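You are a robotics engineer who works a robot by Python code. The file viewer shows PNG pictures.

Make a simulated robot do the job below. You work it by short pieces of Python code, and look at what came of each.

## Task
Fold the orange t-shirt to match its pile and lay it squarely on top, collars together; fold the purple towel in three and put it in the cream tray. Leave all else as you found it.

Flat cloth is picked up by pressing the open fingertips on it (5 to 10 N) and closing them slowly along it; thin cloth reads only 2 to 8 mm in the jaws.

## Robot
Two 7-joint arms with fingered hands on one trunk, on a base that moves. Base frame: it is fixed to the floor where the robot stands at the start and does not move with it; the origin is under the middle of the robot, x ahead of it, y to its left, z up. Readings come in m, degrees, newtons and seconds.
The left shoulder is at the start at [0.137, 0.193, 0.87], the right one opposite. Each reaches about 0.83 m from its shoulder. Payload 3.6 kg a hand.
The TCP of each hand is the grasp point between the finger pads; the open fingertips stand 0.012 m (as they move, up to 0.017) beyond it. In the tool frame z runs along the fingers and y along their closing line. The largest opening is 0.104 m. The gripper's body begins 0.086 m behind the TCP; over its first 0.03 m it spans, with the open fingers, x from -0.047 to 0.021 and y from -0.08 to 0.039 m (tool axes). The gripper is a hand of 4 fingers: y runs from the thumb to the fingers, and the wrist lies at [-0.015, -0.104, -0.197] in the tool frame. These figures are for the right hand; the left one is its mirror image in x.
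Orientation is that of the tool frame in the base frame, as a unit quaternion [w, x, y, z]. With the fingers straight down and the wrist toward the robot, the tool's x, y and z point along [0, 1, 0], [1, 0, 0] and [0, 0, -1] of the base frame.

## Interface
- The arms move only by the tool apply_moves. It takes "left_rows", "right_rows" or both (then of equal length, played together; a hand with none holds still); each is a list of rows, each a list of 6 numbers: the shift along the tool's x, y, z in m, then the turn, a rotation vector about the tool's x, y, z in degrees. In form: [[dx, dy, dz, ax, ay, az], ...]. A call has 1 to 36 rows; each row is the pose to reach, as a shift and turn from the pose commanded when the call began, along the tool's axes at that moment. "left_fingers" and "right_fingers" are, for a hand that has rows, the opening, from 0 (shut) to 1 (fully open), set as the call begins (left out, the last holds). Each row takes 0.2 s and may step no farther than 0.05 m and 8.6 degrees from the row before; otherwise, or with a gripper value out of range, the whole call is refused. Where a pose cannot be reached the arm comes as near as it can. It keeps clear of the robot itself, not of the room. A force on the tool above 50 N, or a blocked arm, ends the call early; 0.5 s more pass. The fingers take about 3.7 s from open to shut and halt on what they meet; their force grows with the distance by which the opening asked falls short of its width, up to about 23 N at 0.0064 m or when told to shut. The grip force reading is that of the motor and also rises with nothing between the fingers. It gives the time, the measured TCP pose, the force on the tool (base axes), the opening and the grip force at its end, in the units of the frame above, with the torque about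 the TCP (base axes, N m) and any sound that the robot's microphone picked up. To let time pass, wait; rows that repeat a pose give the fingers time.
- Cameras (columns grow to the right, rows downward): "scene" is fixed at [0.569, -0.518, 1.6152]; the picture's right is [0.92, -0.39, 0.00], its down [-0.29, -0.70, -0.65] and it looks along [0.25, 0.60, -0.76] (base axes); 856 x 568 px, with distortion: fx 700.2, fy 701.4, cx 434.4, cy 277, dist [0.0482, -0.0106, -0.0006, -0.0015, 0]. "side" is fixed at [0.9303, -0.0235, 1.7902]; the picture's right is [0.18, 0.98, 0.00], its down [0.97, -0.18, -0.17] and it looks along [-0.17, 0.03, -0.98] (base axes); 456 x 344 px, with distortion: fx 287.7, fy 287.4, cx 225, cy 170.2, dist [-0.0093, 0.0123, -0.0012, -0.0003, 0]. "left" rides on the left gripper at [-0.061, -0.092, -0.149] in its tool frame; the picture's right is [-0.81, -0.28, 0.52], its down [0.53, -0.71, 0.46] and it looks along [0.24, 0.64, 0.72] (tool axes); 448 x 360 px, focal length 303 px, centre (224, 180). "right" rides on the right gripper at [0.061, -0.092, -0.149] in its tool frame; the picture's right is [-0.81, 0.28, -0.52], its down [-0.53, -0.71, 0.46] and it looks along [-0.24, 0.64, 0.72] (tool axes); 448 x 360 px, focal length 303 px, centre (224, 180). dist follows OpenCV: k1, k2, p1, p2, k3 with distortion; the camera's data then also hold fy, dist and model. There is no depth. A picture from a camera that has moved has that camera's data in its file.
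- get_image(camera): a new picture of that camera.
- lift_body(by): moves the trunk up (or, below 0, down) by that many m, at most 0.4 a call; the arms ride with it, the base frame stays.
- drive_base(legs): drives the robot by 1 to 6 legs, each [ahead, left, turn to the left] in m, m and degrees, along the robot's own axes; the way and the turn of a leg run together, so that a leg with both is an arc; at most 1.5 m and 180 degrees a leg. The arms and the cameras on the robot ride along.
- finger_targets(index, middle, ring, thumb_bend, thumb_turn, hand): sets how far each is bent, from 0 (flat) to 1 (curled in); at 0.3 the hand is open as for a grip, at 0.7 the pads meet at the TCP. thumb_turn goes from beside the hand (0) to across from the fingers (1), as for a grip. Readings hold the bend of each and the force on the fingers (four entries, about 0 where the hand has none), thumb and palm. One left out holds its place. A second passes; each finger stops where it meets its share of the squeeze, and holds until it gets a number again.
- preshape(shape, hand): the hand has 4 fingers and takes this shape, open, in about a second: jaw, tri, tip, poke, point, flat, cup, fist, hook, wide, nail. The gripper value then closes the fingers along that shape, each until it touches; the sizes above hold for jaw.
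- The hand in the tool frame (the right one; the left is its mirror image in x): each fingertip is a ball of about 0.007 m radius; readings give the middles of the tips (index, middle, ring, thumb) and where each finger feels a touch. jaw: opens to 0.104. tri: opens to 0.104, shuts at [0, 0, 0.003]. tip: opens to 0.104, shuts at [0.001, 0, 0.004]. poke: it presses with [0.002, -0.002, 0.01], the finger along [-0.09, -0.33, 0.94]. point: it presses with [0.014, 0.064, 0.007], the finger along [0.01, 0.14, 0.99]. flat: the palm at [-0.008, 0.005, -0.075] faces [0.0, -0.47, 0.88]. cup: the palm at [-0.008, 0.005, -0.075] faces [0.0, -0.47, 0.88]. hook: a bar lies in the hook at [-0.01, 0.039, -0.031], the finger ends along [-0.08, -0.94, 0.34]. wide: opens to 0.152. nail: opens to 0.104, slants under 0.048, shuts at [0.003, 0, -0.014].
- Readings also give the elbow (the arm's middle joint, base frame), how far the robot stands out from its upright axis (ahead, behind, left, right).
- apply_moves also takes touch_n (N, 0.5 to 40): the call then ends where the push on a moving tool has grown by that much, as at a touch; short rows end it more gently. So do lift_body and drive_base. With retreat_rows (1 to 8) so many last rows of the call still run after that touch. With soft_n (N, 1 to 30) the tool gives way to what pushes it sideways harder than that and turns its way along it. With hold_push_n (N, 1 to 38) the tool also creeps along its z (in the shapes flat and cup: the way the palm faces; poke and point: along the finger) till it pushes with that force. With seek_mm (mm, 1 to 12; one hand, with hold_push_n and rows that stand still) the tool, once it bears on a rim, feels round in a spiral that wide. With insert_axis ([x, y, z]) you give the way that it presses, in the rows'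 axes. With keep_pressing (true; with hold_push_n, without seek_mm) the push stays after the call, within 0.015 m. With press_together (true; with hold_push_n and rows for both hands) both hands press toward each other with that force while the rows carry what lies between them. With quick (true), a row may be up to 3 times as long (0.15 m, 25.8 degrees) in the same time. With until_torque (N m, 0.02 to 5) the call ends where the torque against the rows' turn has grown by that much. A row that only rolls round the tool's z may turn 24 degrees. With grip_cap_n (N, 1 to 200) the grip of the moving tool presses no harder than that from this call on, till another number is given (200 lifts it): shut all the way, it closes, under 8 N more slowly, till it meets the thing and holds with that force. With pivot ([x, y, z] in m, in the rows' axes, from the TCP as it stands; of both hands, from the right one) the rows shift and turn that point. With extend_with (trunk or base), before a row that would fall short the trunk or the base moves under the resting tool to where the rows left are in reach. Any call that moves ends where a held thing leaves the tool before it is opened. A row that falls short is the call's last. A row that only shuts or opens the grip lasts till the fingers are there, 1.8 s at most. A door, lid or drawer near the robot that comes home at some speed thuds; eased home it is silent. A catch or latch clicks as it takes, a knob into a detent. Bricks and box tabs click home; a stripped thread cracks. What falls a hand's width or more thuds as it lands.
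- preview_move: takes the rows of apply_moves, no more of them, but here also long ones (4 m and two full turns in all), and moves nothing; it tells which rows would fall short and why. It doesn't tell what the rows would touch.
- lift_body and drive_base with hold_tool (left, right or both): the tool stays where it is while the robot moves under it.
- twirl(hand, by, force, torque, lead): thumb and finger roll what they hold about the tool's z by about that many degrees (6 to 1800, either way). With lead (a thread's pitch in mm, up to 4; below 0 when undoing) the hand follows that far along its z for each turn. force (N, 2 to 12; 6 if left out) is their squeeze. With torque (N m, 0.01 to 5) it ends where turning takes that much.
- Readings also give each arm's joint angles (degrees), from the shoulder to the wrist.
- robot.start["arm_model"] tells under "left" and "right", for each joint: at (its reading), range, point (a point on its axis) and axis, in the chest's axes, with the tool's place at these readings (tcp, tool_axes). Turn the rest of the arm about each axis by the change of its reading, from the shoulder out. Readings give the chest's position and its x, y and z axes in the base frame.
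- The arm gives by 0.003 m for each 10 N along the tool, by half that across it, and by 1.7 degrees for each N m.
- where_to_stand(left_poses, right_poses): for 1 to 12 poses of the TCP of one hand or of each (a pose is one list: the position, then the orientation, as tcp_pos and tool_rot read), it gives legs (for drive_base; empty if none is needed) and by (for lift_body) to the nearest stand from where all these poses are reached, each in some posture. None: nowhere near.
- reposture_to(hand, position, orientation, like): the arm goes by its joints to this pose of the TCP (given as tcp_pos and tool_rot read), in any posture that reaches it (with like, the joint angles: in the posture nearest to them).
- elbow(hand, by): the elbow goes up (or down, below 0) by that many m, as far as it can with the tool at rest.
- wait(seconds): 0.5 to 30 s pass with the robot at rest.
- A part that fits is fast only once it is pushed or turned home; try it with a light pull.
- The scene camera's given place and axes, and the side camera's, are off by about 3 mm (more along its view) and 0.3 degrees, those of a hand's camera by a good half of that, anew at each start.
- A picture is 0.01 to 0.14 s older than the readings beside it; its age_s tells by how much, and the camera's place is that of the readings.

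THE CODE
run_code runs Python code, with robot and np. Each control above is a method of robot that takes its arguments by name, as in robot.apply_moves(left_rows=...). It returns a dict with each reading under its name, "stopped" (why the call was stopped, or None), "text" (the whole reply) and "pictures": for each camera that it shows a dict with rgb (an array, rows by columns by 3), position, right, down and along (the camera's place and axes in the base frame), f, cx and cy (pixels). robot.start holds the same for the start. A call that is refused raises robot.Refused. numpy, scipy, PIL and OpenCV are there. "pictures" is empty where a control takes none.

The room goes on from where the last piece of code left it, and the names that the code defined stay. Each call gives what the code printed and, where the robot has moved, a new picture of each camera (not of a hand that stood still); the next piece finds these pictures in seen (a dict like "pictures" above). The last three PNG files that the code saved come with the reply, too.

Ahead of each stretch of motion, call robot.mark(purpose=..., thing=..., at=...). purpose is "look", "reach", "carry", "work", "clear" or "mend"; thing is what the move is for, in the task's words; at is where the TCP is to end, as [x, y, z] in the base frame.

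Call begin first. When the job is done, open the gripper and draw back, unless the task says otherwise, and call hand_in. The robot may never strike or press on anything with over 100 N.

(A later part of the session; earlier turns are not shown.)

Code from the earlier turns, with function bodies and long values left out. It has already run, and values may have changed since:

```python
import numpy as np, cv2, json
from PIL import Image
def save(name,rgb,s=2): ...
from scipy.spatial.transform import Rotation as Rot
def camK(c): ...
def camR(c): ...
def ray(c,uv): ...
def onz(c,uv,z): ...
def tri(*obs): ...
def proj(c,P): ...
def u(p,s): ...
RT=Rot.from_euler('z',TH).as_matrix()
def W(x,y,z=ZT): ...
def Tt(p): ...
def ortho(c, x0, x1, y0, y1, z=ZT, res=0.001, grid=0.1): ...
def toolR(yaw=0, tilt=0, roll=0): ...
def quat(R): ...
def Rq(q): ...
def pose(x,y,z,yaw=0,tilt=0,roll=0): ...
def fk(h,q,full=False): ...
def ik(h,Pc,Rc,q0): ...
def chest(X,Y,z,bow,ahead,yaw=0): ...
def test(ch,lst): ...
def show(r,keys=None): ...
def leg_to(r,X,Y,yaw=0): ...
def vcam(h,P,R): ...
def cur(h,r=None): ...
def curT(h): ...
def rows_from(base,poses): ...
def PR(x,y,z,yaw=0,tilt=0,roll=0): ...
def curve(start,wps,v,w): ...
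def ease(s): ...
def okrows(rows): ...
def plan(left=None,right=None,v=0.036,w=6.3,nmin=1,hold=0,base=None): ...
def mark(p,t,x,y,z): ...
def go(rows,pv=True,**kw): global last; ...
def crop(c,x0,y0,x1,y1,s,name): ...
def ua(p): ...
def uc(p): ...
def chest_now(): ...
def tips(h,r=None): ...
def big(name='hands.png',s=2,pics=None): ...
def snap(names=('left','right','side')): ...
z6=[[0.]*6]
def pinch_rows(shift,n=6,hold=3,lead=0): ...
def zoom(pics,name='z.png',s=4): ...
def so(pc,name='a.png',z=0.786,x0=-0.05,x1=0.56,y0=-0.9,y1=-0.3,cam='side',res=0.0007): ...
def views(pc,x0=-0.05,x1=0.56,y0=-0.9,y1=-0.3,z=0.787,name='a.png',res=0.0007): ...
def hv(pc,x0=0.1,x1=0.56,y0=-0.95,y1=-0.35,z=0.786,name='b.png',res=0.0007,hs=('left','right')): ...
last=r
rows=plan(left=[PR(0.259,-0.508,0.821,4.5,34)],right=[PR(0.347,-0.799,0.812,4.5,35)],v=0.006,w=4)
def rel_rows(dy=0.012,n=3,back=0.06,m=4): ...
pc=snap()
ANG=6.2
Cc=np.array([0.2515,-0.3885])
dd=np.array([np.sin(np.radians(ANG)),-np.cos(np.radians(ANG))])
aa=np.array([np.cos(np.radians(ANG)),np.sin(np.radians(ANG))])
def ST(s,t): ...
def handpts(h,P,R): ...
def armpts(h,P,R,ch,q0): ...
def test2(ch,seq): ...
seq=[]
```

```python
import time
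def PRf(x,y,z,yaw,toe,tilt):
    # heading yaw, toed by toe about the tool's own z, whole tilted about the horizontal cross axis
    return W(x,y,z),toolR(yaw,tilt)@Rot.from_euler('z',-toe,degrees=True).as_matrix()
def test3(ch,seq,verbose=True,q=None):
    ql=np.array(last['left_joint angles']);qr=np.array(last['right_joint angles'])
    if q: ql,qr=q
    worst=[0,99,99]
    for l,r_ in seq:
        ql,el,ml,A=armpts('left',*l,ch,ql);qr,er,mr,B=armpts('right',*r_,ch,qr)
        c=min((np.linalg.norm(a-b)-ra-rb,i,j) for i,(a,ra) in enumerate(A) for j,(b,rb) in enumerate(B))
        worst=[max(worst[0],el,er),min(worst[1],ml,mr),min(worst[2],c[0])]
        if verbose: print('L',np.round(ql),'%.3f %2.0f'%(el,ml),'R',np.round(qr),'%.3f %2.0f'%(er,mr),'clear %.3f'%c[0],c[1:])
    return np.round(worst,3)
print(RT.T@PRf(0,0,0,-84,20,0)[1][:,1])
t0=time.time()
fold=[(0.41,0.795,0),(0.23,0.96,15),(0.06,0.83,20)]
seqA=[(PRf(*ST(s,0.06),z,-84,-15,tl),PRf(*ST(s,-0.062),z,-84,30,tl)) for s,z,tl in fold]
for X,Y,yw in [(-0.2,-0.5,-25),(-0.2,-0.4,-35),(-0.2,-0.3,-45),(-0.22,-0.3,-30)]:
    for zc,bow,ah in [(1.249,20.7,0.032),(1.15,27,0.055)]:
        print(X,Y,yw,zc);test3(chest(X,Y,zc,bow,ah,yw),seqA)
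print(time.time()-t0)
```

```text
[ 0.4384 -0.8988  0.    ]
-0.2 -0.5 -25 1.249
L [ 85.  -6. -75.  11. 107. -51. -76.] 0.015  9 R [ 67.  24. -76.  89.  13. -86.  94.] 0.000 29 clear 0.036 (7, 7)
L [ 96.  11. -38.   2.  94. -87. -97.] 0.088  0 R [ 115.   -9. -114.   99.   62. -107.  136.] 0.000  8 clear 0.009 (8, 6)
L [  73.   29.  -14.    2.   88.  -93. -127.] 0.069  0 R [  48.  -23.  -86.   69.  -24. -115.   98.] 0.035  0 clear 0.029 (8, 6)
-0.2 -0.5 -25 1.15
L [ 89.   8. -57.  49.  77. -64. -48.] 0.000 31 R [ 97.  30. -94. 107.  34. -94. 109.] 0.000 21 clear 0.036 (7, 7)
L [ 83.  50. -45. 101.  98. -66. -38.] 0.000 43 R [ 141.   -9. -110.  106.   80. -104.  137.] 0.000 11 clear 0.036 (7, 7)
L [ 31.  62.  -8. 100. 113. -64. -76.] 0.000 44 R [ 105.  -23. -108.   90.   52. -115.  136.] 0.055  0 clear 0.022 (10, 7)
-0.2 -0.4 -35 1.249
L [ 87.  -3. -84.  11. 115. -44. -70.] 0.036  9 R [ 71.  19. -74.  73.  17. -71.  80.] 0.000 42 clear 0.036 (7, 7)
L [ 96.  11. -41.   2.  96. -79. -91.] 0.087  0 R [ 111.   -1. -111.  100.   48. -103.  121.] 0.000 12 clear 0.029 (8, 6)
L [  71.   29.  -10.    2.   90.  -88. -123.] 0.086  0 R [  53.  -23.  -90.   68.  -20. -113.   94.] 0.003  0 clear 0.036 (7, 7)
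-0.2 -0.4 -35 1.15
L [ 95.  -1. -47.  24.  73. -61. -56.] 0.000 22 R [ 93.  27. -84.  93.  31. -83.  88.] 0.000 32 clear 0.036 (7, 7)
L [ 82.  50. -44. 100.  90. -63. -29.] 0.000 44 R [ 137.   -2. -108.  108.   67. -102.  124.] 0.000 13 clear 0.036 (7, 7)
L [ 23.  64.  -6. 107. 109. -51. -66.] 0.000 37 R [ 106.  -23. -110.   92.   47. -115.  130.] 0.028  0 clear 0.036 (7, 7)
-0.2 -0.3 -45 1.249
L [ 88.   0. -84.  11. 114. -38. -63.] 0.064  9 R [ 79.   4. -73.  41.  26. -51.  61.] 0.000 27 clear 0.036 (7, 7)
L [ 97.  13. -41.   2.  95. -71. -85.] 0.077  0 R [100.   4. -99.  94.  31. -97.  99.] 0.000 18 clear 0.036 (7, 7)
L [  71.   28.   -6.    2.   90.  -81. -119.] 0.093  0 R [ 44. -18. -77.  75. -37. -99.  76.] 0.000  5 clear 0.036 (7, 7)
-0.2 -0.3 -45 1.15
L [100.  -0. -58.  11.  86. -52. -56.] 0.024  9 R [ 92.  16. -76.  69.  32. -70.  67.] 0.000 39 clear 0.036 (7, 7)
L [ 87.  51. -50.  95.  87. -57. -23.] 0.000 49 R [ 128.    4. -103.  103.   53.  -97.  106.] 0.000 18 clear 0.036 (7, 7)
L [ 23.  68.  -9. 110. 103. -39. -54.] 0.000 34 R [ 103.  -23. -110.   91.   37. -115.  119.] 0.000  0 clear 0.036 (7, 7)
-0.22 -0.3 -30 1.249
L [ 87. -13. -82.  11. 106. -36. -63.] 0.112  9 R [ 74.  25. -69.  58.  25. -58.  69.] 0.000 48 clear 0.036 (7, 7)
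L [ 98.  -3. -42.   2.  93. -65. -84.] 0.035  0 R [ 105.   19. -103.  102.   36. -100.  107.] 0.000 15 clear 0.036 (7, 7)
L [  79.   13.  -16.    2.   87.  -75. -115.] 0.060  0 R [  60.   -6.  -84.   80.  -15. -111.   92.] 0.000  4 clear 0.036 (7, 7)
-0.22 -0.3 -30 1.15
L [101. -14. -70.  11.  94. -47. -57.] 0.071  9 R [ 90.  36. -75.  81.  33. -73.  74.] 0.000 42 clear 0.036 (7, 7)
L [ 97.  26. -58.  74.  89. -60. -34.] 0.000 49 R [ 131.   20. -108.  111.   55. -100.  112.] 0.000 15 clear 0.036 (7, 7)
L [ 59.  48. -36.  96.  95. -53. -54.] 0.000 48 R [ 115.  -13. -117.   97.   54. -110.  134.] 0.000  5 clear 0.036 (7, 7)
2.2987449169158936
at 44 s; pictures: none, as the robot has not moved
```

```python
_ik=ik
def ik(h,Pc,Rc,q0):
    q0=np.array(q0,float);q0[3]=max(q0[3],35)
    s=_ik(h,Pc,Rc,q0)
    if s[1]>0.002:
        q1=q0.copy();q1[3]=90;q1[2]=-70;s2=_ik(h,Pc,Rc,q1)
        if s2[1]<s[1]-0.001: return s2
    return s
fold=[(0.41,0.795,0),(0.36,0.90,8),(0.23,0.96,15),(0.12,0.91,22),(0.06,0.83,25)]
for dl,dr in [(22,-26),(30,-35)]:
    seqB=[(PRf(*ST(s,0.056),z,-84,dl,tl),PRf(*ST(s,-0.062),z,96,dr,-tl)) for s,z,tl in fold]
    for zc,bow,ah in [(1.249,20.7,0.032),(1.19,25,0.045)]:
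        print(dl,dr,zc);test3(chest(-0.206,-0.654,zc,bow,ah,0),seqB)
```

```text
22 -26 1.249
L [ 75.  -4. -70.  43.  65. -43. -25.] 0.000 19 R [ 75.  53. -88.  95. -90.  34. 141.] 0.000 31 clear 0.026 (7, 2)
L [ 78.  16. -67.  74.  69. -50. -14.] 0.000 39 R [  58.   41.  -48.  112. -118.   75.  161.] 0.000 11 clear 0.026 (7, 2)
L [ 72.  37. -54.  91.  84. -54. -24.] 0.000 53 R [  63.   12.  -47.  111. -137.  102.  172.] 0.000  0 clear 0.026 (7, 2)
L [ 53.  41. -31.  83.  98. -61. -52.] 0.000 54 R [  61.   -8.  -56.   90. -155.   99.  172.] 0.000  0 clear 0.026 (7, 2)
L [ 47.  35. -20.  63. 100. -69. -75.] 0.000 46 R [  59.  -18.  -63.   67. -162.   85.  172.] 0.000  0 clear 0.026 (7, 2)
22 -26 1.19
L [ 83.   3. -72.  61.  61. -51. -11.] 0.000 26 R [ 68.  57. -65. 106.  81. -49. -32.] 0.000 38 clear 0.026 (7, 2)
L [ 88.  19. -68.  84.  69. -55.  -5.] 0.000 42 R [ 87.  52. -71. 119.  74. -66.  -7.] 0.000 25 clear 0.026 (7, 2)
L [ 83.  41. -55.  98.  86. -57. -16.] 0.000 46 R [109.  26. -84. 115.  73. -74.  17.] 0.000 29 clear 0.026 (7, 2)
L [ 61.  48. -33.  93. 100. -60. -43.] 0.000 51 R [109.   2. -93.  96.  68. -76.  24.] 0.000 25 clear 0.026 (7, 2)
L [ 50.  42. -20.  78. 103. -68. -64.] 0.000 47 R [ 95. -12. -93.  77.  56. -77.  19.] 0.000 11 clear 0.026 (7, 2)
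30 -35 1.249
L [ 75.  -2. -73.  48.  57. -42.  -7.] 0.000 21 R [ 61.  53. -71.  99.  73. -39. -24.] 0.000 45 clear 0.018 (7, 2)
L [ 78.  16. -69.  78.  60. -49.   1.] 0.000 39 R [ 73.  49. -70. 116.  60. -61.   0.] 0.000 28 clear 0.018 (7, 2)
L [ 72.  39. -56.  95.  77. -51. -11.] 0.000 49 R [ 96.  26. -86. 114.  58. -74.  26.] 0.000 30 clear 0.018 (7, 2)
L [ 51.  43. -32.  88.  94. -55. -41.] 0.000 56 R [ 94.   1. -94.  93.  53. -77.  31.] 0.000 24 clear 0.018 (7, 2)
L [ 44.  35. -18.  68.  98. -64. -66.] 0.000 51 R [ 79. -14. -91.  69.  40. -75.  22.] 0.000  9 clear 0.018 (7, 2)
30 -35 1.19
L [ 83.   4. -74.  65.  53. -50.   4.] 0.000 27 R [ 70.  59. -71. 110.  72. -43. -16.] 0.000 34 clear 0.018 (7, 2)
L [ 88.  19. -69.  87.  61. -54.   9.] 0.000 42 R [ 87.  52. -72. 123.  66. -65.   6.] 0.000 21 clear 0.018 (7, 2)
L [ 84.  42. -58. 102.  79. -54.  -3.] 0.000 42 R [110.  26. -86. 118.  68. -76.  30.] 0.000 26 clear 0.018 (7, 2)
L [ 60.  50. -35.  97.  96. -55. -32.] 0.000 47 R [110.   1. -95.  98.  63. -78.  36.] 0.000 24 clear 0.018 (7, 2)
L [ 46.  43. -19.  82. 100. -62. -54.] 0.000 53 R [ 95. -13. -94.  79.  50. -79.  30.] 0.000 10 clear 0.018 (7, 2)
at 44 s; pictures: none, as the robot has not moved
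```

```python
DL,DR=24,-32
def Lh(s,t,z,tl=0): return PRf(*ST(s,t),z,ANG-90,DL,tl)
def Rh(s,t,z,tl=0): return PRf(*ST(s,t),z,ANG+90,DR,-tl)
mark('reach','orange t-shirt',*ST(0.408,-0.057),0.795)
rows=plan(left=[PR(0.31,-0.64,0.90,-25,15),Lh(0.405,0.053,0.835,1)],right=[PR(0.27,-0.815,0.885,35,15),Rh(0.408,-0.057,0.835,-1)],v=0.034,w=6.3)
print(len(rows['left_rows']))
r=go(rows,left_fingers=0.38,right_fingers=0.38)
print(tips('left'));print(tips('right'))
pc=snap();views(pc,0.1,0.56);hv(pc,0.12,0.46,-0.92,-0.6,z=0.79,res=0.0004)
```

```text
12
stopped: None t 49.2
left T [ 0.3473 -0.7863  0.8359] y [ 0.5  -0.87  0.02] z [ 0.01 -0.02 -1.  ] F [ 0.1  0.4 -0.2] w 0.0378 gf 0.0 ff [0.1, 0.1, 0.0, 0.1, 0.0, 0.0] q [92.4, 3.0, -102.4, 57.4, 83.9, -31.2, -4.1]
right T [ 0.2383 -0.7994  0.8349] y [0.43 0.9  0.02] z [-0.    0.02 -1.  ] F [ 0.1 -0.2 -0.1] w 0.0387 gf 0.1 ff [0.0, 0.0, 0.0, 0.0, 0.0, 0.1] q [63.5, 54.5, -67.6, 102.1, 78.6, -43.6, -27.8]
base [-0.2058 -0.6544] 0.1273145843463226 chest [-0.1736 -0.6547  1.2488] bow 20.7 out [0.61, 0.26, 0.26, 0.5] [-0.469, 0.068]
[[ 0.3556 -0.8131  0.8321]
 [ 0.3706 -0.8049  0.8326]
 [ 0.385  -0.7956  0.8375]
 [ 0.3338 -0.763   0.8323]]
[[ 0.2455 -0.7717  0.8317]
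 [ 0.2601 -0.7799  0.8321]
 [ 0.2754 -0.7873  0.8348]
 [ 0.2266 -0.8232  0.8313]]
at 49 s; pictures: scene, right, left, side, a.png, hands.png, b.png
```

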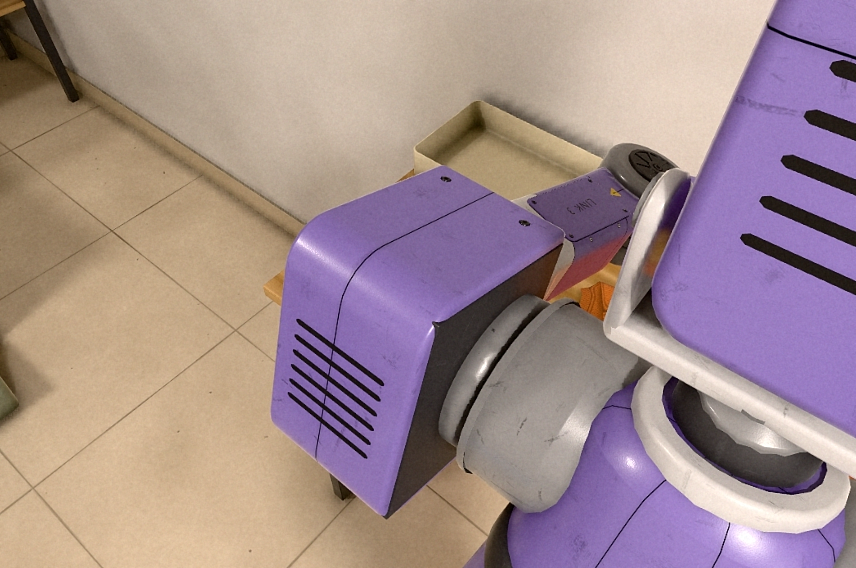

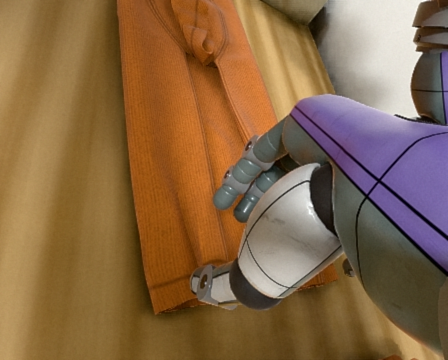

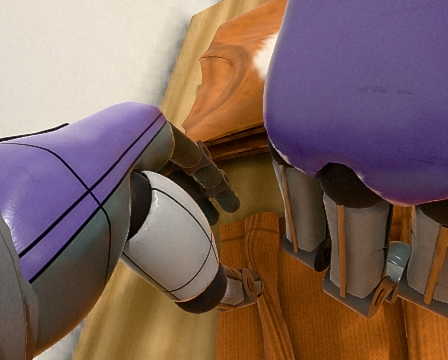

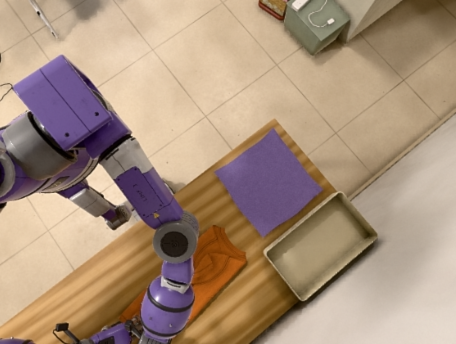

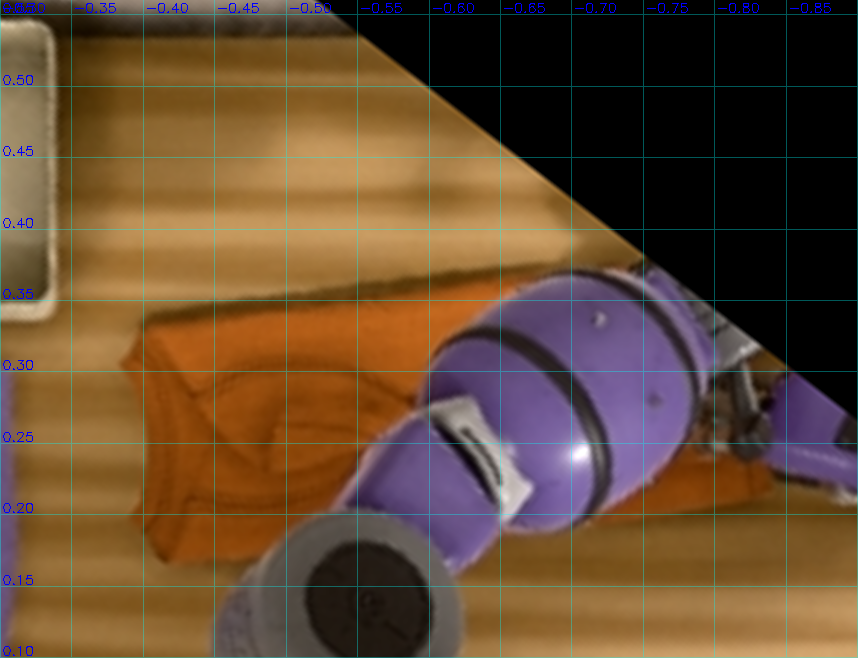

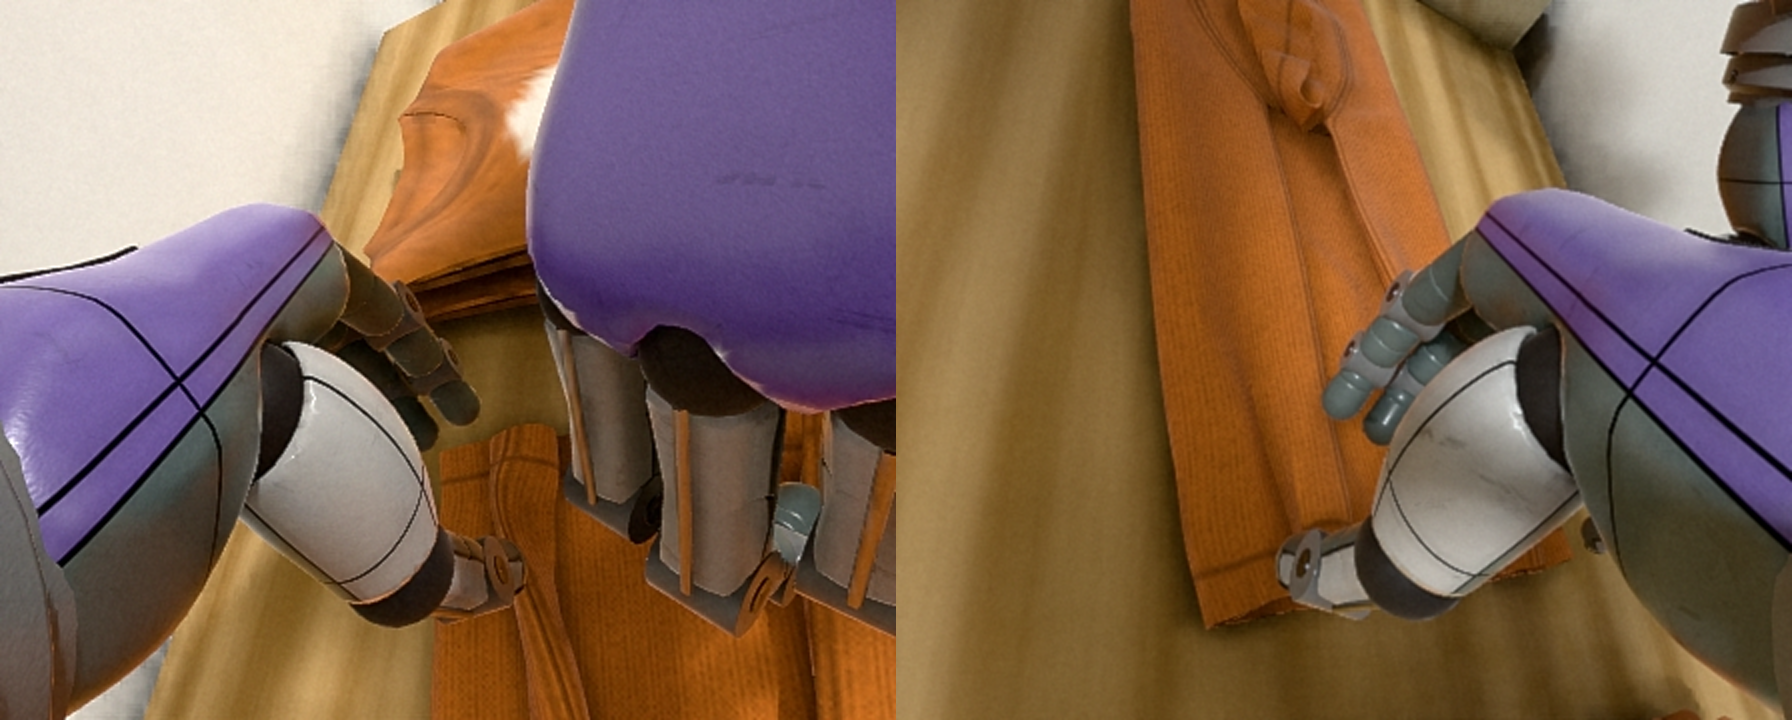

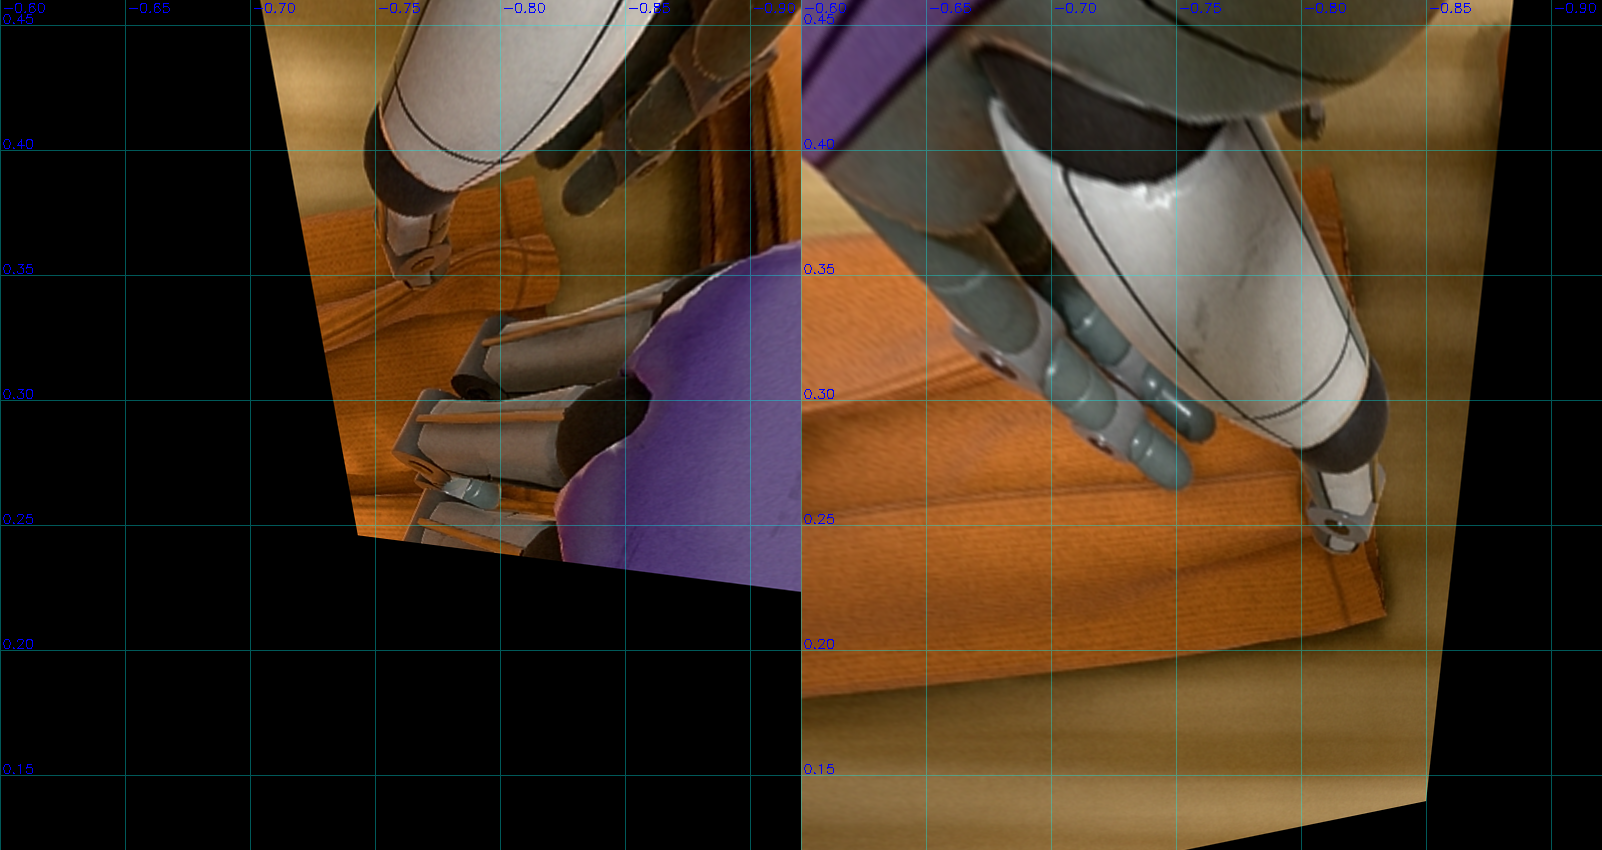

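```python
rows=plan(left=[Lh(0.403,0.059,0.815,1),Lh(0.403,0.059,0.792,1)],right=[Rh(0.408,-0.057,0.815,-1),Rh(0.408,-0.057,0.792,-1)],v=0.006)
r=go(rows,touch_n=4)
r=go(dict(left_rows=z6*4,right_rows=z6*4),pv=False,hold_push_n=8)
print(tips('left'));print(tips('right'))
pc=snap();zoom(pc,'z0.png')
```

```text
stopped: stopped in row 8 (right hand): the force on the tool changed by as much as was asked; the commanded pose now lies on the row's line, as far along as the tool got t 51.7
left T [ 0.3532 -0.7835  0.7972] y [ 0.51 -0.86  0.02] z [ 0.   -0.02 -1.  ] F [0.5 0.4 1.9] w 0.0384 gf 0.1 ff [0.0, 0.0, 0.0, 0.0, 0.0, 0.0] q [86.1, -0.5, -98.6, 46.4, 88.2, -30.2, -15.9]
right T [ 0.2395 -0.8001  0.7968] y [0.43 0.9  0.01] z [-0.    0.02 -1.  ] F [-0.  -0.7  2. ] w 0.0394 gf 0.0 ff [0.1, 0.0, 0.0, 0.0, 0.1, 0.0] q [60.8, 51.4, -68.4, 96.3, 78.3, -40.7, -31.9]
base [-0.2058 -0.6544] 0.1273145843463226 chest [-0.174  -0.6546  1.2487] bow 20.7 out [0.62, 0.26, 0.26, 0.49] [-0.469, 0.068]
stopped: None t 53.0
left T [ 0.3537 -0.7836  0.7959] y [ 0.51 -0.86  0.03] z [ 0.   -0.03 -1.  ] F [0.7 0.1 8.4] w 0.04 gf 0.0 ff [0.0, 0.1, 0.1, 0.0, 0.0, 0.1] q [85.7, -0.8, -98.2, 45.5, 88.6, -30.1, -17.0]
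right T [ 0.2399 -0.8001  0.7955] y [0.44 0.9  0.01] z [-0.    0.01 -1.  ] F [-0.8 -0.7  9.1] w 0.04 gf 0.0 ff [0.0, 0.0, 0.1, 0.0, 0.0, 0.0] q [60.7, 51.2, -68.4, 95.9, 78.1, -40.7, -31.9]
base [-0.2058 -0.6544] 0.1273145843463226 chest [-0.1747 -0.6545  1.2489] bow 20.6 out [0.62, 0.26, 0.26, 0.49] [-0.469, 0.068]
[[ 0.3622 -0.8087  0.7927]
 [ 0.3762 -0.8021  0.7922]
 [ 0.3914 -0.7926  0.7974]
 [ 0.3394 -0.7594  0.7914]]
[[ 0.2471 -0.7724  0.792 ]
 [ 0.2617 -0.7806  0.7925]
 [ 0.277  -0.7881  0.7953]
 [ 0.2273 -0.8254  0.7922]]
at 53 s; pictures: scene, right, left, side, z0.png
```

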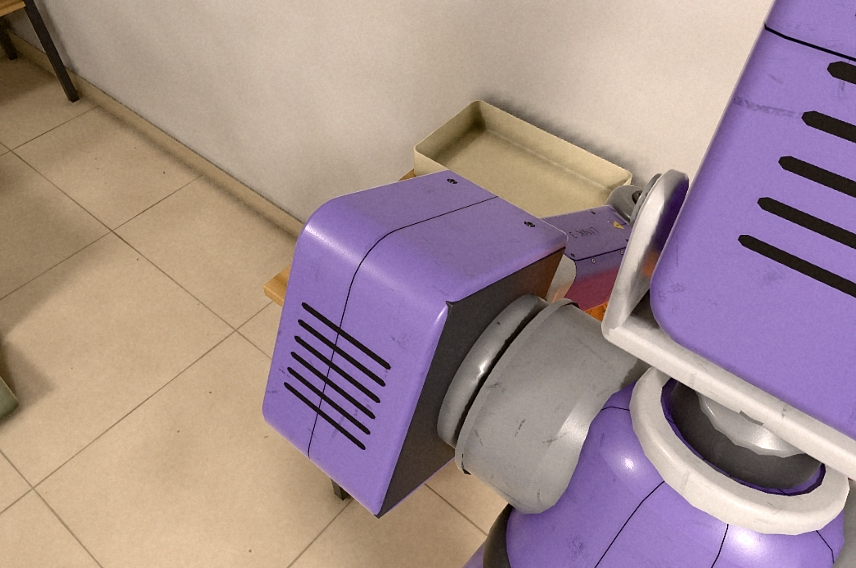

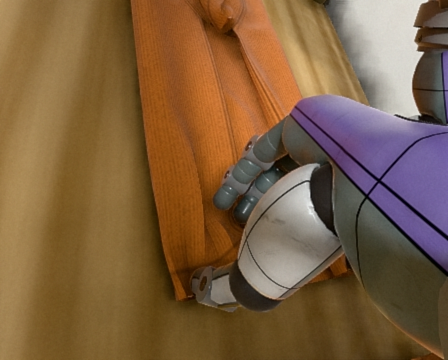

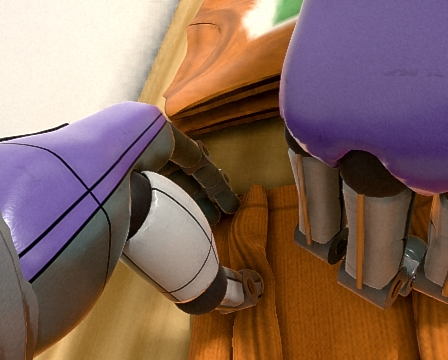

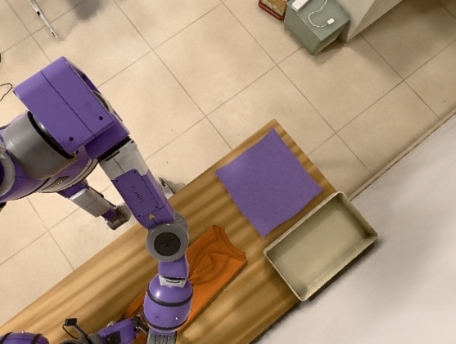

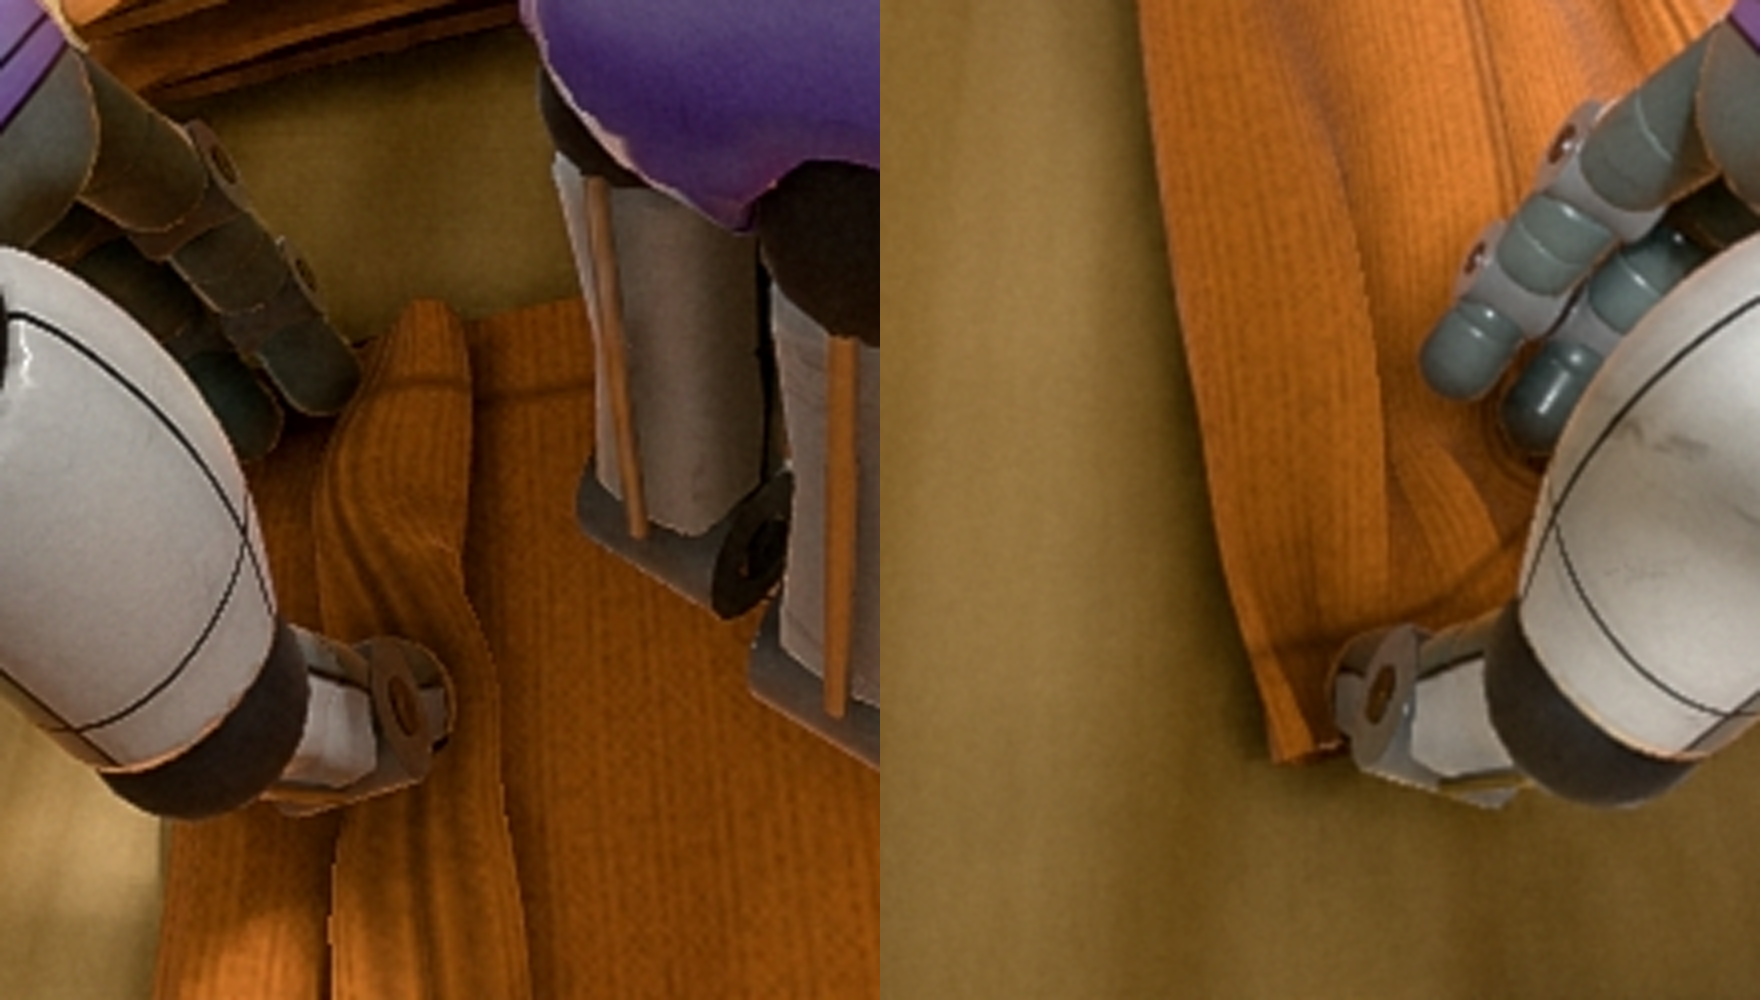

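```python
def shift_rows(h,vT,n=4,hold=5):
    P,R=cur(h);v=R.T@RT@np.array([vT[0],vT[1],0.]);v[2]=0
    return [[float(a) for a in v*(i+1)/n]+[0.,0.,0.] for i in range(n)]+[[float(a) for a in v]+[0.,0.,0.]]*hold
r=go(dict(left_rows=shift_rows('left',-0.014*dd),right_rows=shift_rows('right',-0.014*dd)),pv=False,hold_push_n=8,left_fingers=0,right_fingers=0)
print(tips('left'));print(tips('right'))
pc=snap();zoom(pc);Image.fromarray(ortho(pc['side'],0.1,0.56,-0.9,-0.3,z=0.786,res=0.0007,grid=0.05)).save('a.png')
```

```text
stopped: None t 55.5
left T [ 0.3518 -0.7693  0.7962] y [ 0.51 -0.86  0.02] z [ 0.   -0.03 -1.  ] F [-0.8  0.1  6.6] w 0.0009 gf 22.4 ff [0.0, 0.1, 0.0, 0.1, 0.1, 0.0] q [86.1, 2.4, -98.6, 49.8, 87.2, -29.8, -15.0]
right T [ 0.2384 -0.7866  0.7953] y [0.43 0.9  0.01] z [-0.    0.02 -1.  ] F [-0.7 -0.5  6.2] w 0.0 gf 22.3 ff [0.0, 0.1, 0.1, 0.1, 0.0, 0.0] q [60.7, 49.9, -68.7, 96.7, 75.4, -40.7, -29.1]
base [-0.2058 -0.6544] 0.1273145843463226 chest [-0.1746 -0.6546  1.2488] bow 20.6 out [0.61, 0.26, 0.26, 0.49] [-0.469, 0.068]
[[ 0.3485 -0.7785  0.7926]
 [ 0.3627 -0.7676  0.7904]
 [ 0.3766 -0.7563  0.7959]
 [ 0.345  -0.7596  0.7936]]
[[ 0.2341 -0.782   0.7915]
 [ 0.2488 -0.7892  0.7904]
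 [ 0.2631 -0.7985  0.794 ]
 [ 0.2331 -0.7994  0.7923]]
at 56 s; pictures: scene, right, left, side, z.png, a.png
```

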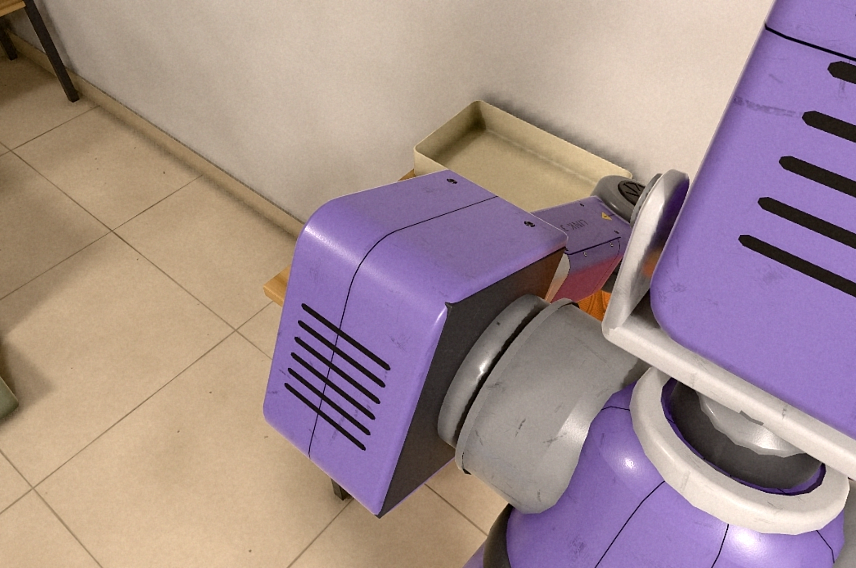

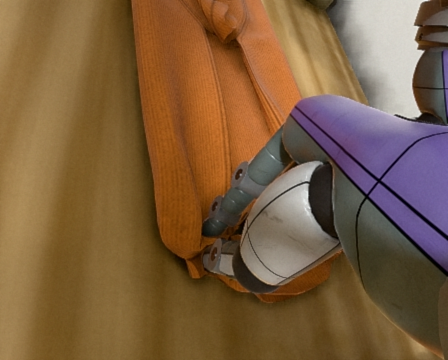

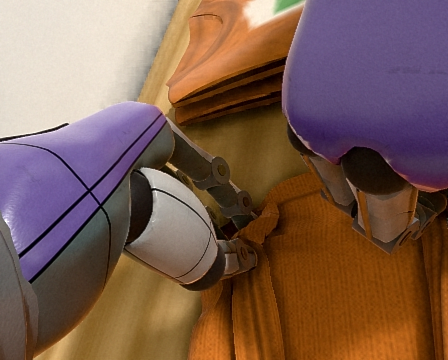

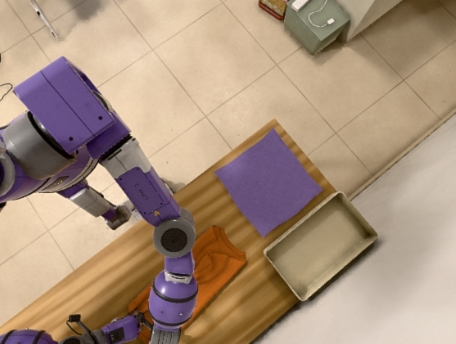

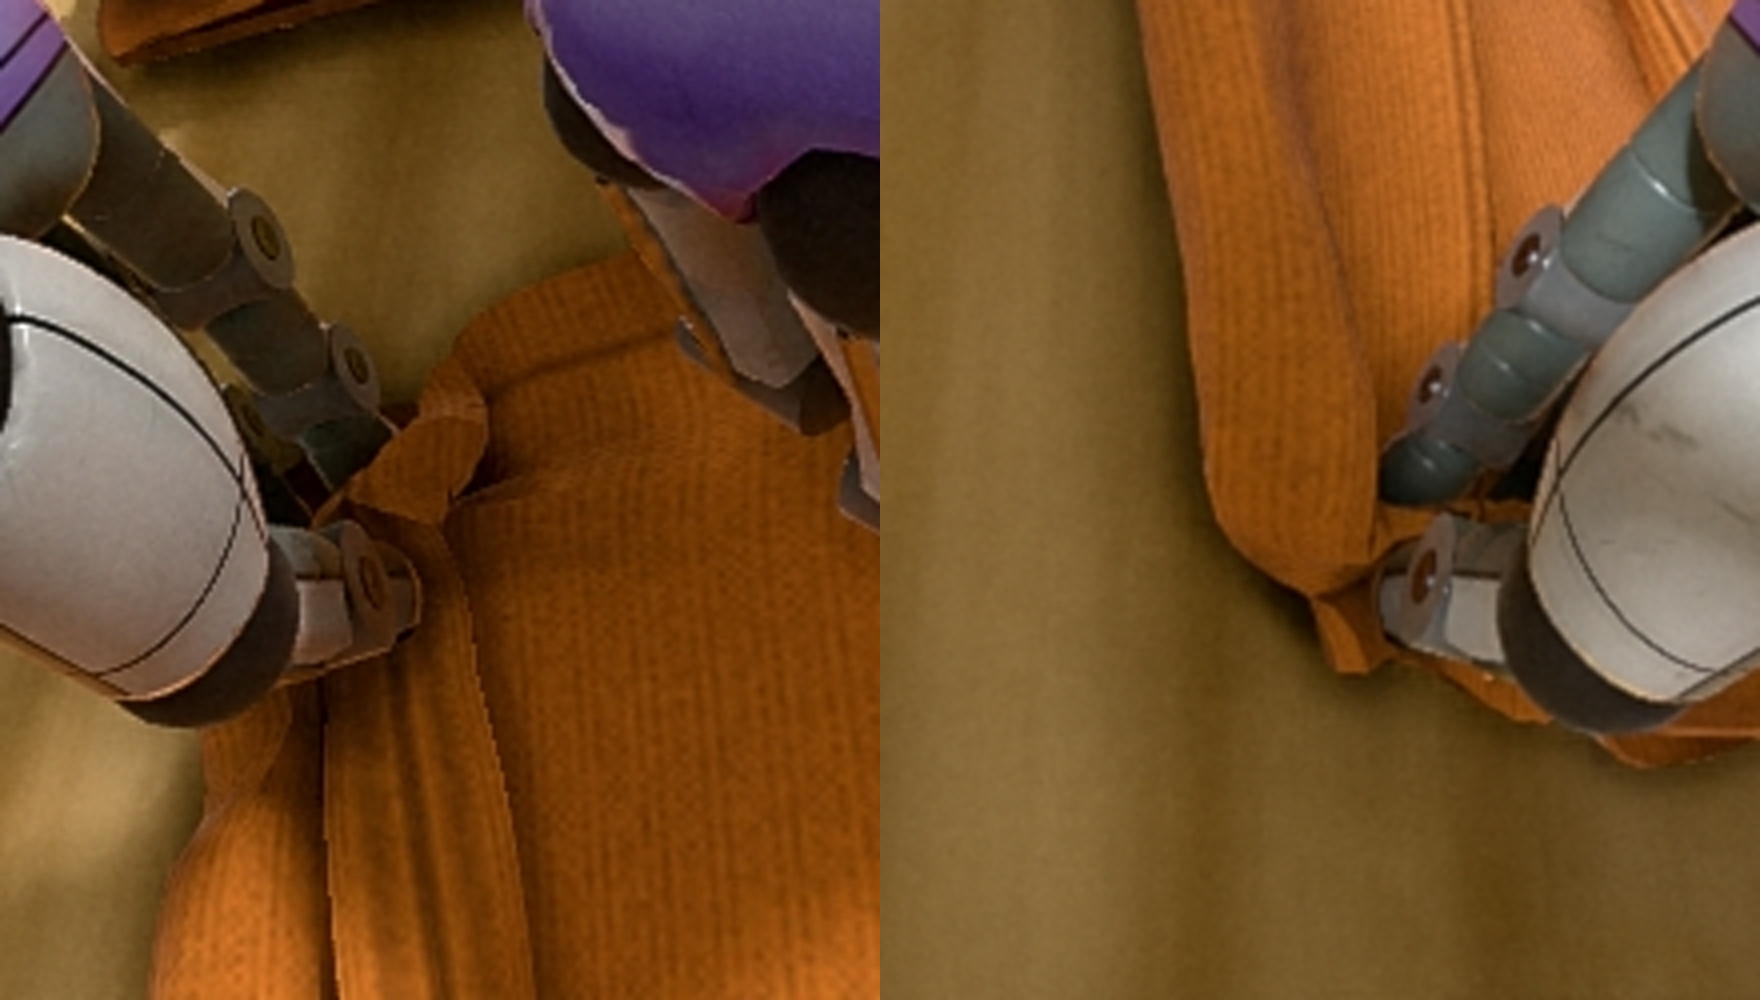

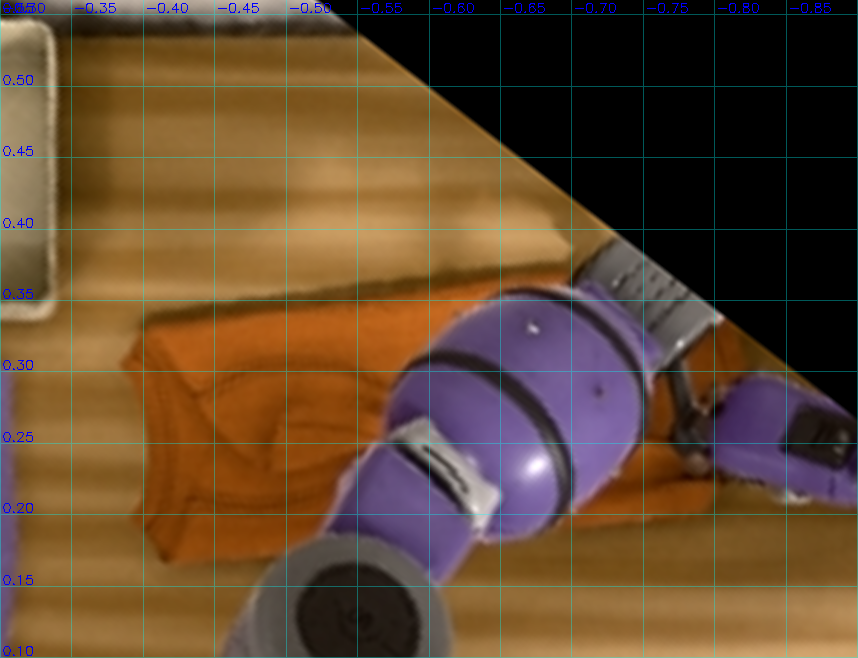

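```python
mark('work','orange t-shirt',*ST(0.068,-0.059),0.83)
pth=[(0.372,0.835,4),(0.32,0.895,9),(0.235,0.93,15)]
rows=plan(left=[Lh(s-0.003,0.061,z,tl) for s,z,tl in pth],right=[Rh(s+0.002,-0.059,z,tl) for s,z,tl in pth],v=0.022,w=4)
r=go(rows)
pc=snap();views(pc,0.1,0.56)
```

```text
stopped: None t 58.5
left T [ 0.3376 -0.6125  0.9278] y [ 0.5  -0.84  0.23] z [ 0.02 -0.25 -0.97] F [-0.9  0.   0.3] w 0.0 gf 22.9 ff [0.0, 0.1, 0.1, 0.0, 0.0, 0.0] q [91.3, 40.9, -88.5, 87.8, 101.6, -32.0, -25.9]
right T [ 0.219  -0.63    0.9271] y [ 0.44  0.87 -0.22] z [ 0.03 -0.26 -0.97] F [ 0.5 -0.3 -0.1] w 0.0 gf 22.5 ff [0.0, 0.1, 0.1, 0.0, 0.0, 0.0] q [78.3, 24.2, -72.1, 110.7, 50.5, -80.8, 11.8]
base [-0.2058 -0.6544] 0.1273145843463226 chest [-0.1738 -0.6546  1.2494] bow 20.6 out [0.6, 0.26, 0.44, 0.36] [-0.469, 0.068]
at 59 s; pictures: scene, right, left, side, a.png, hands.png
```

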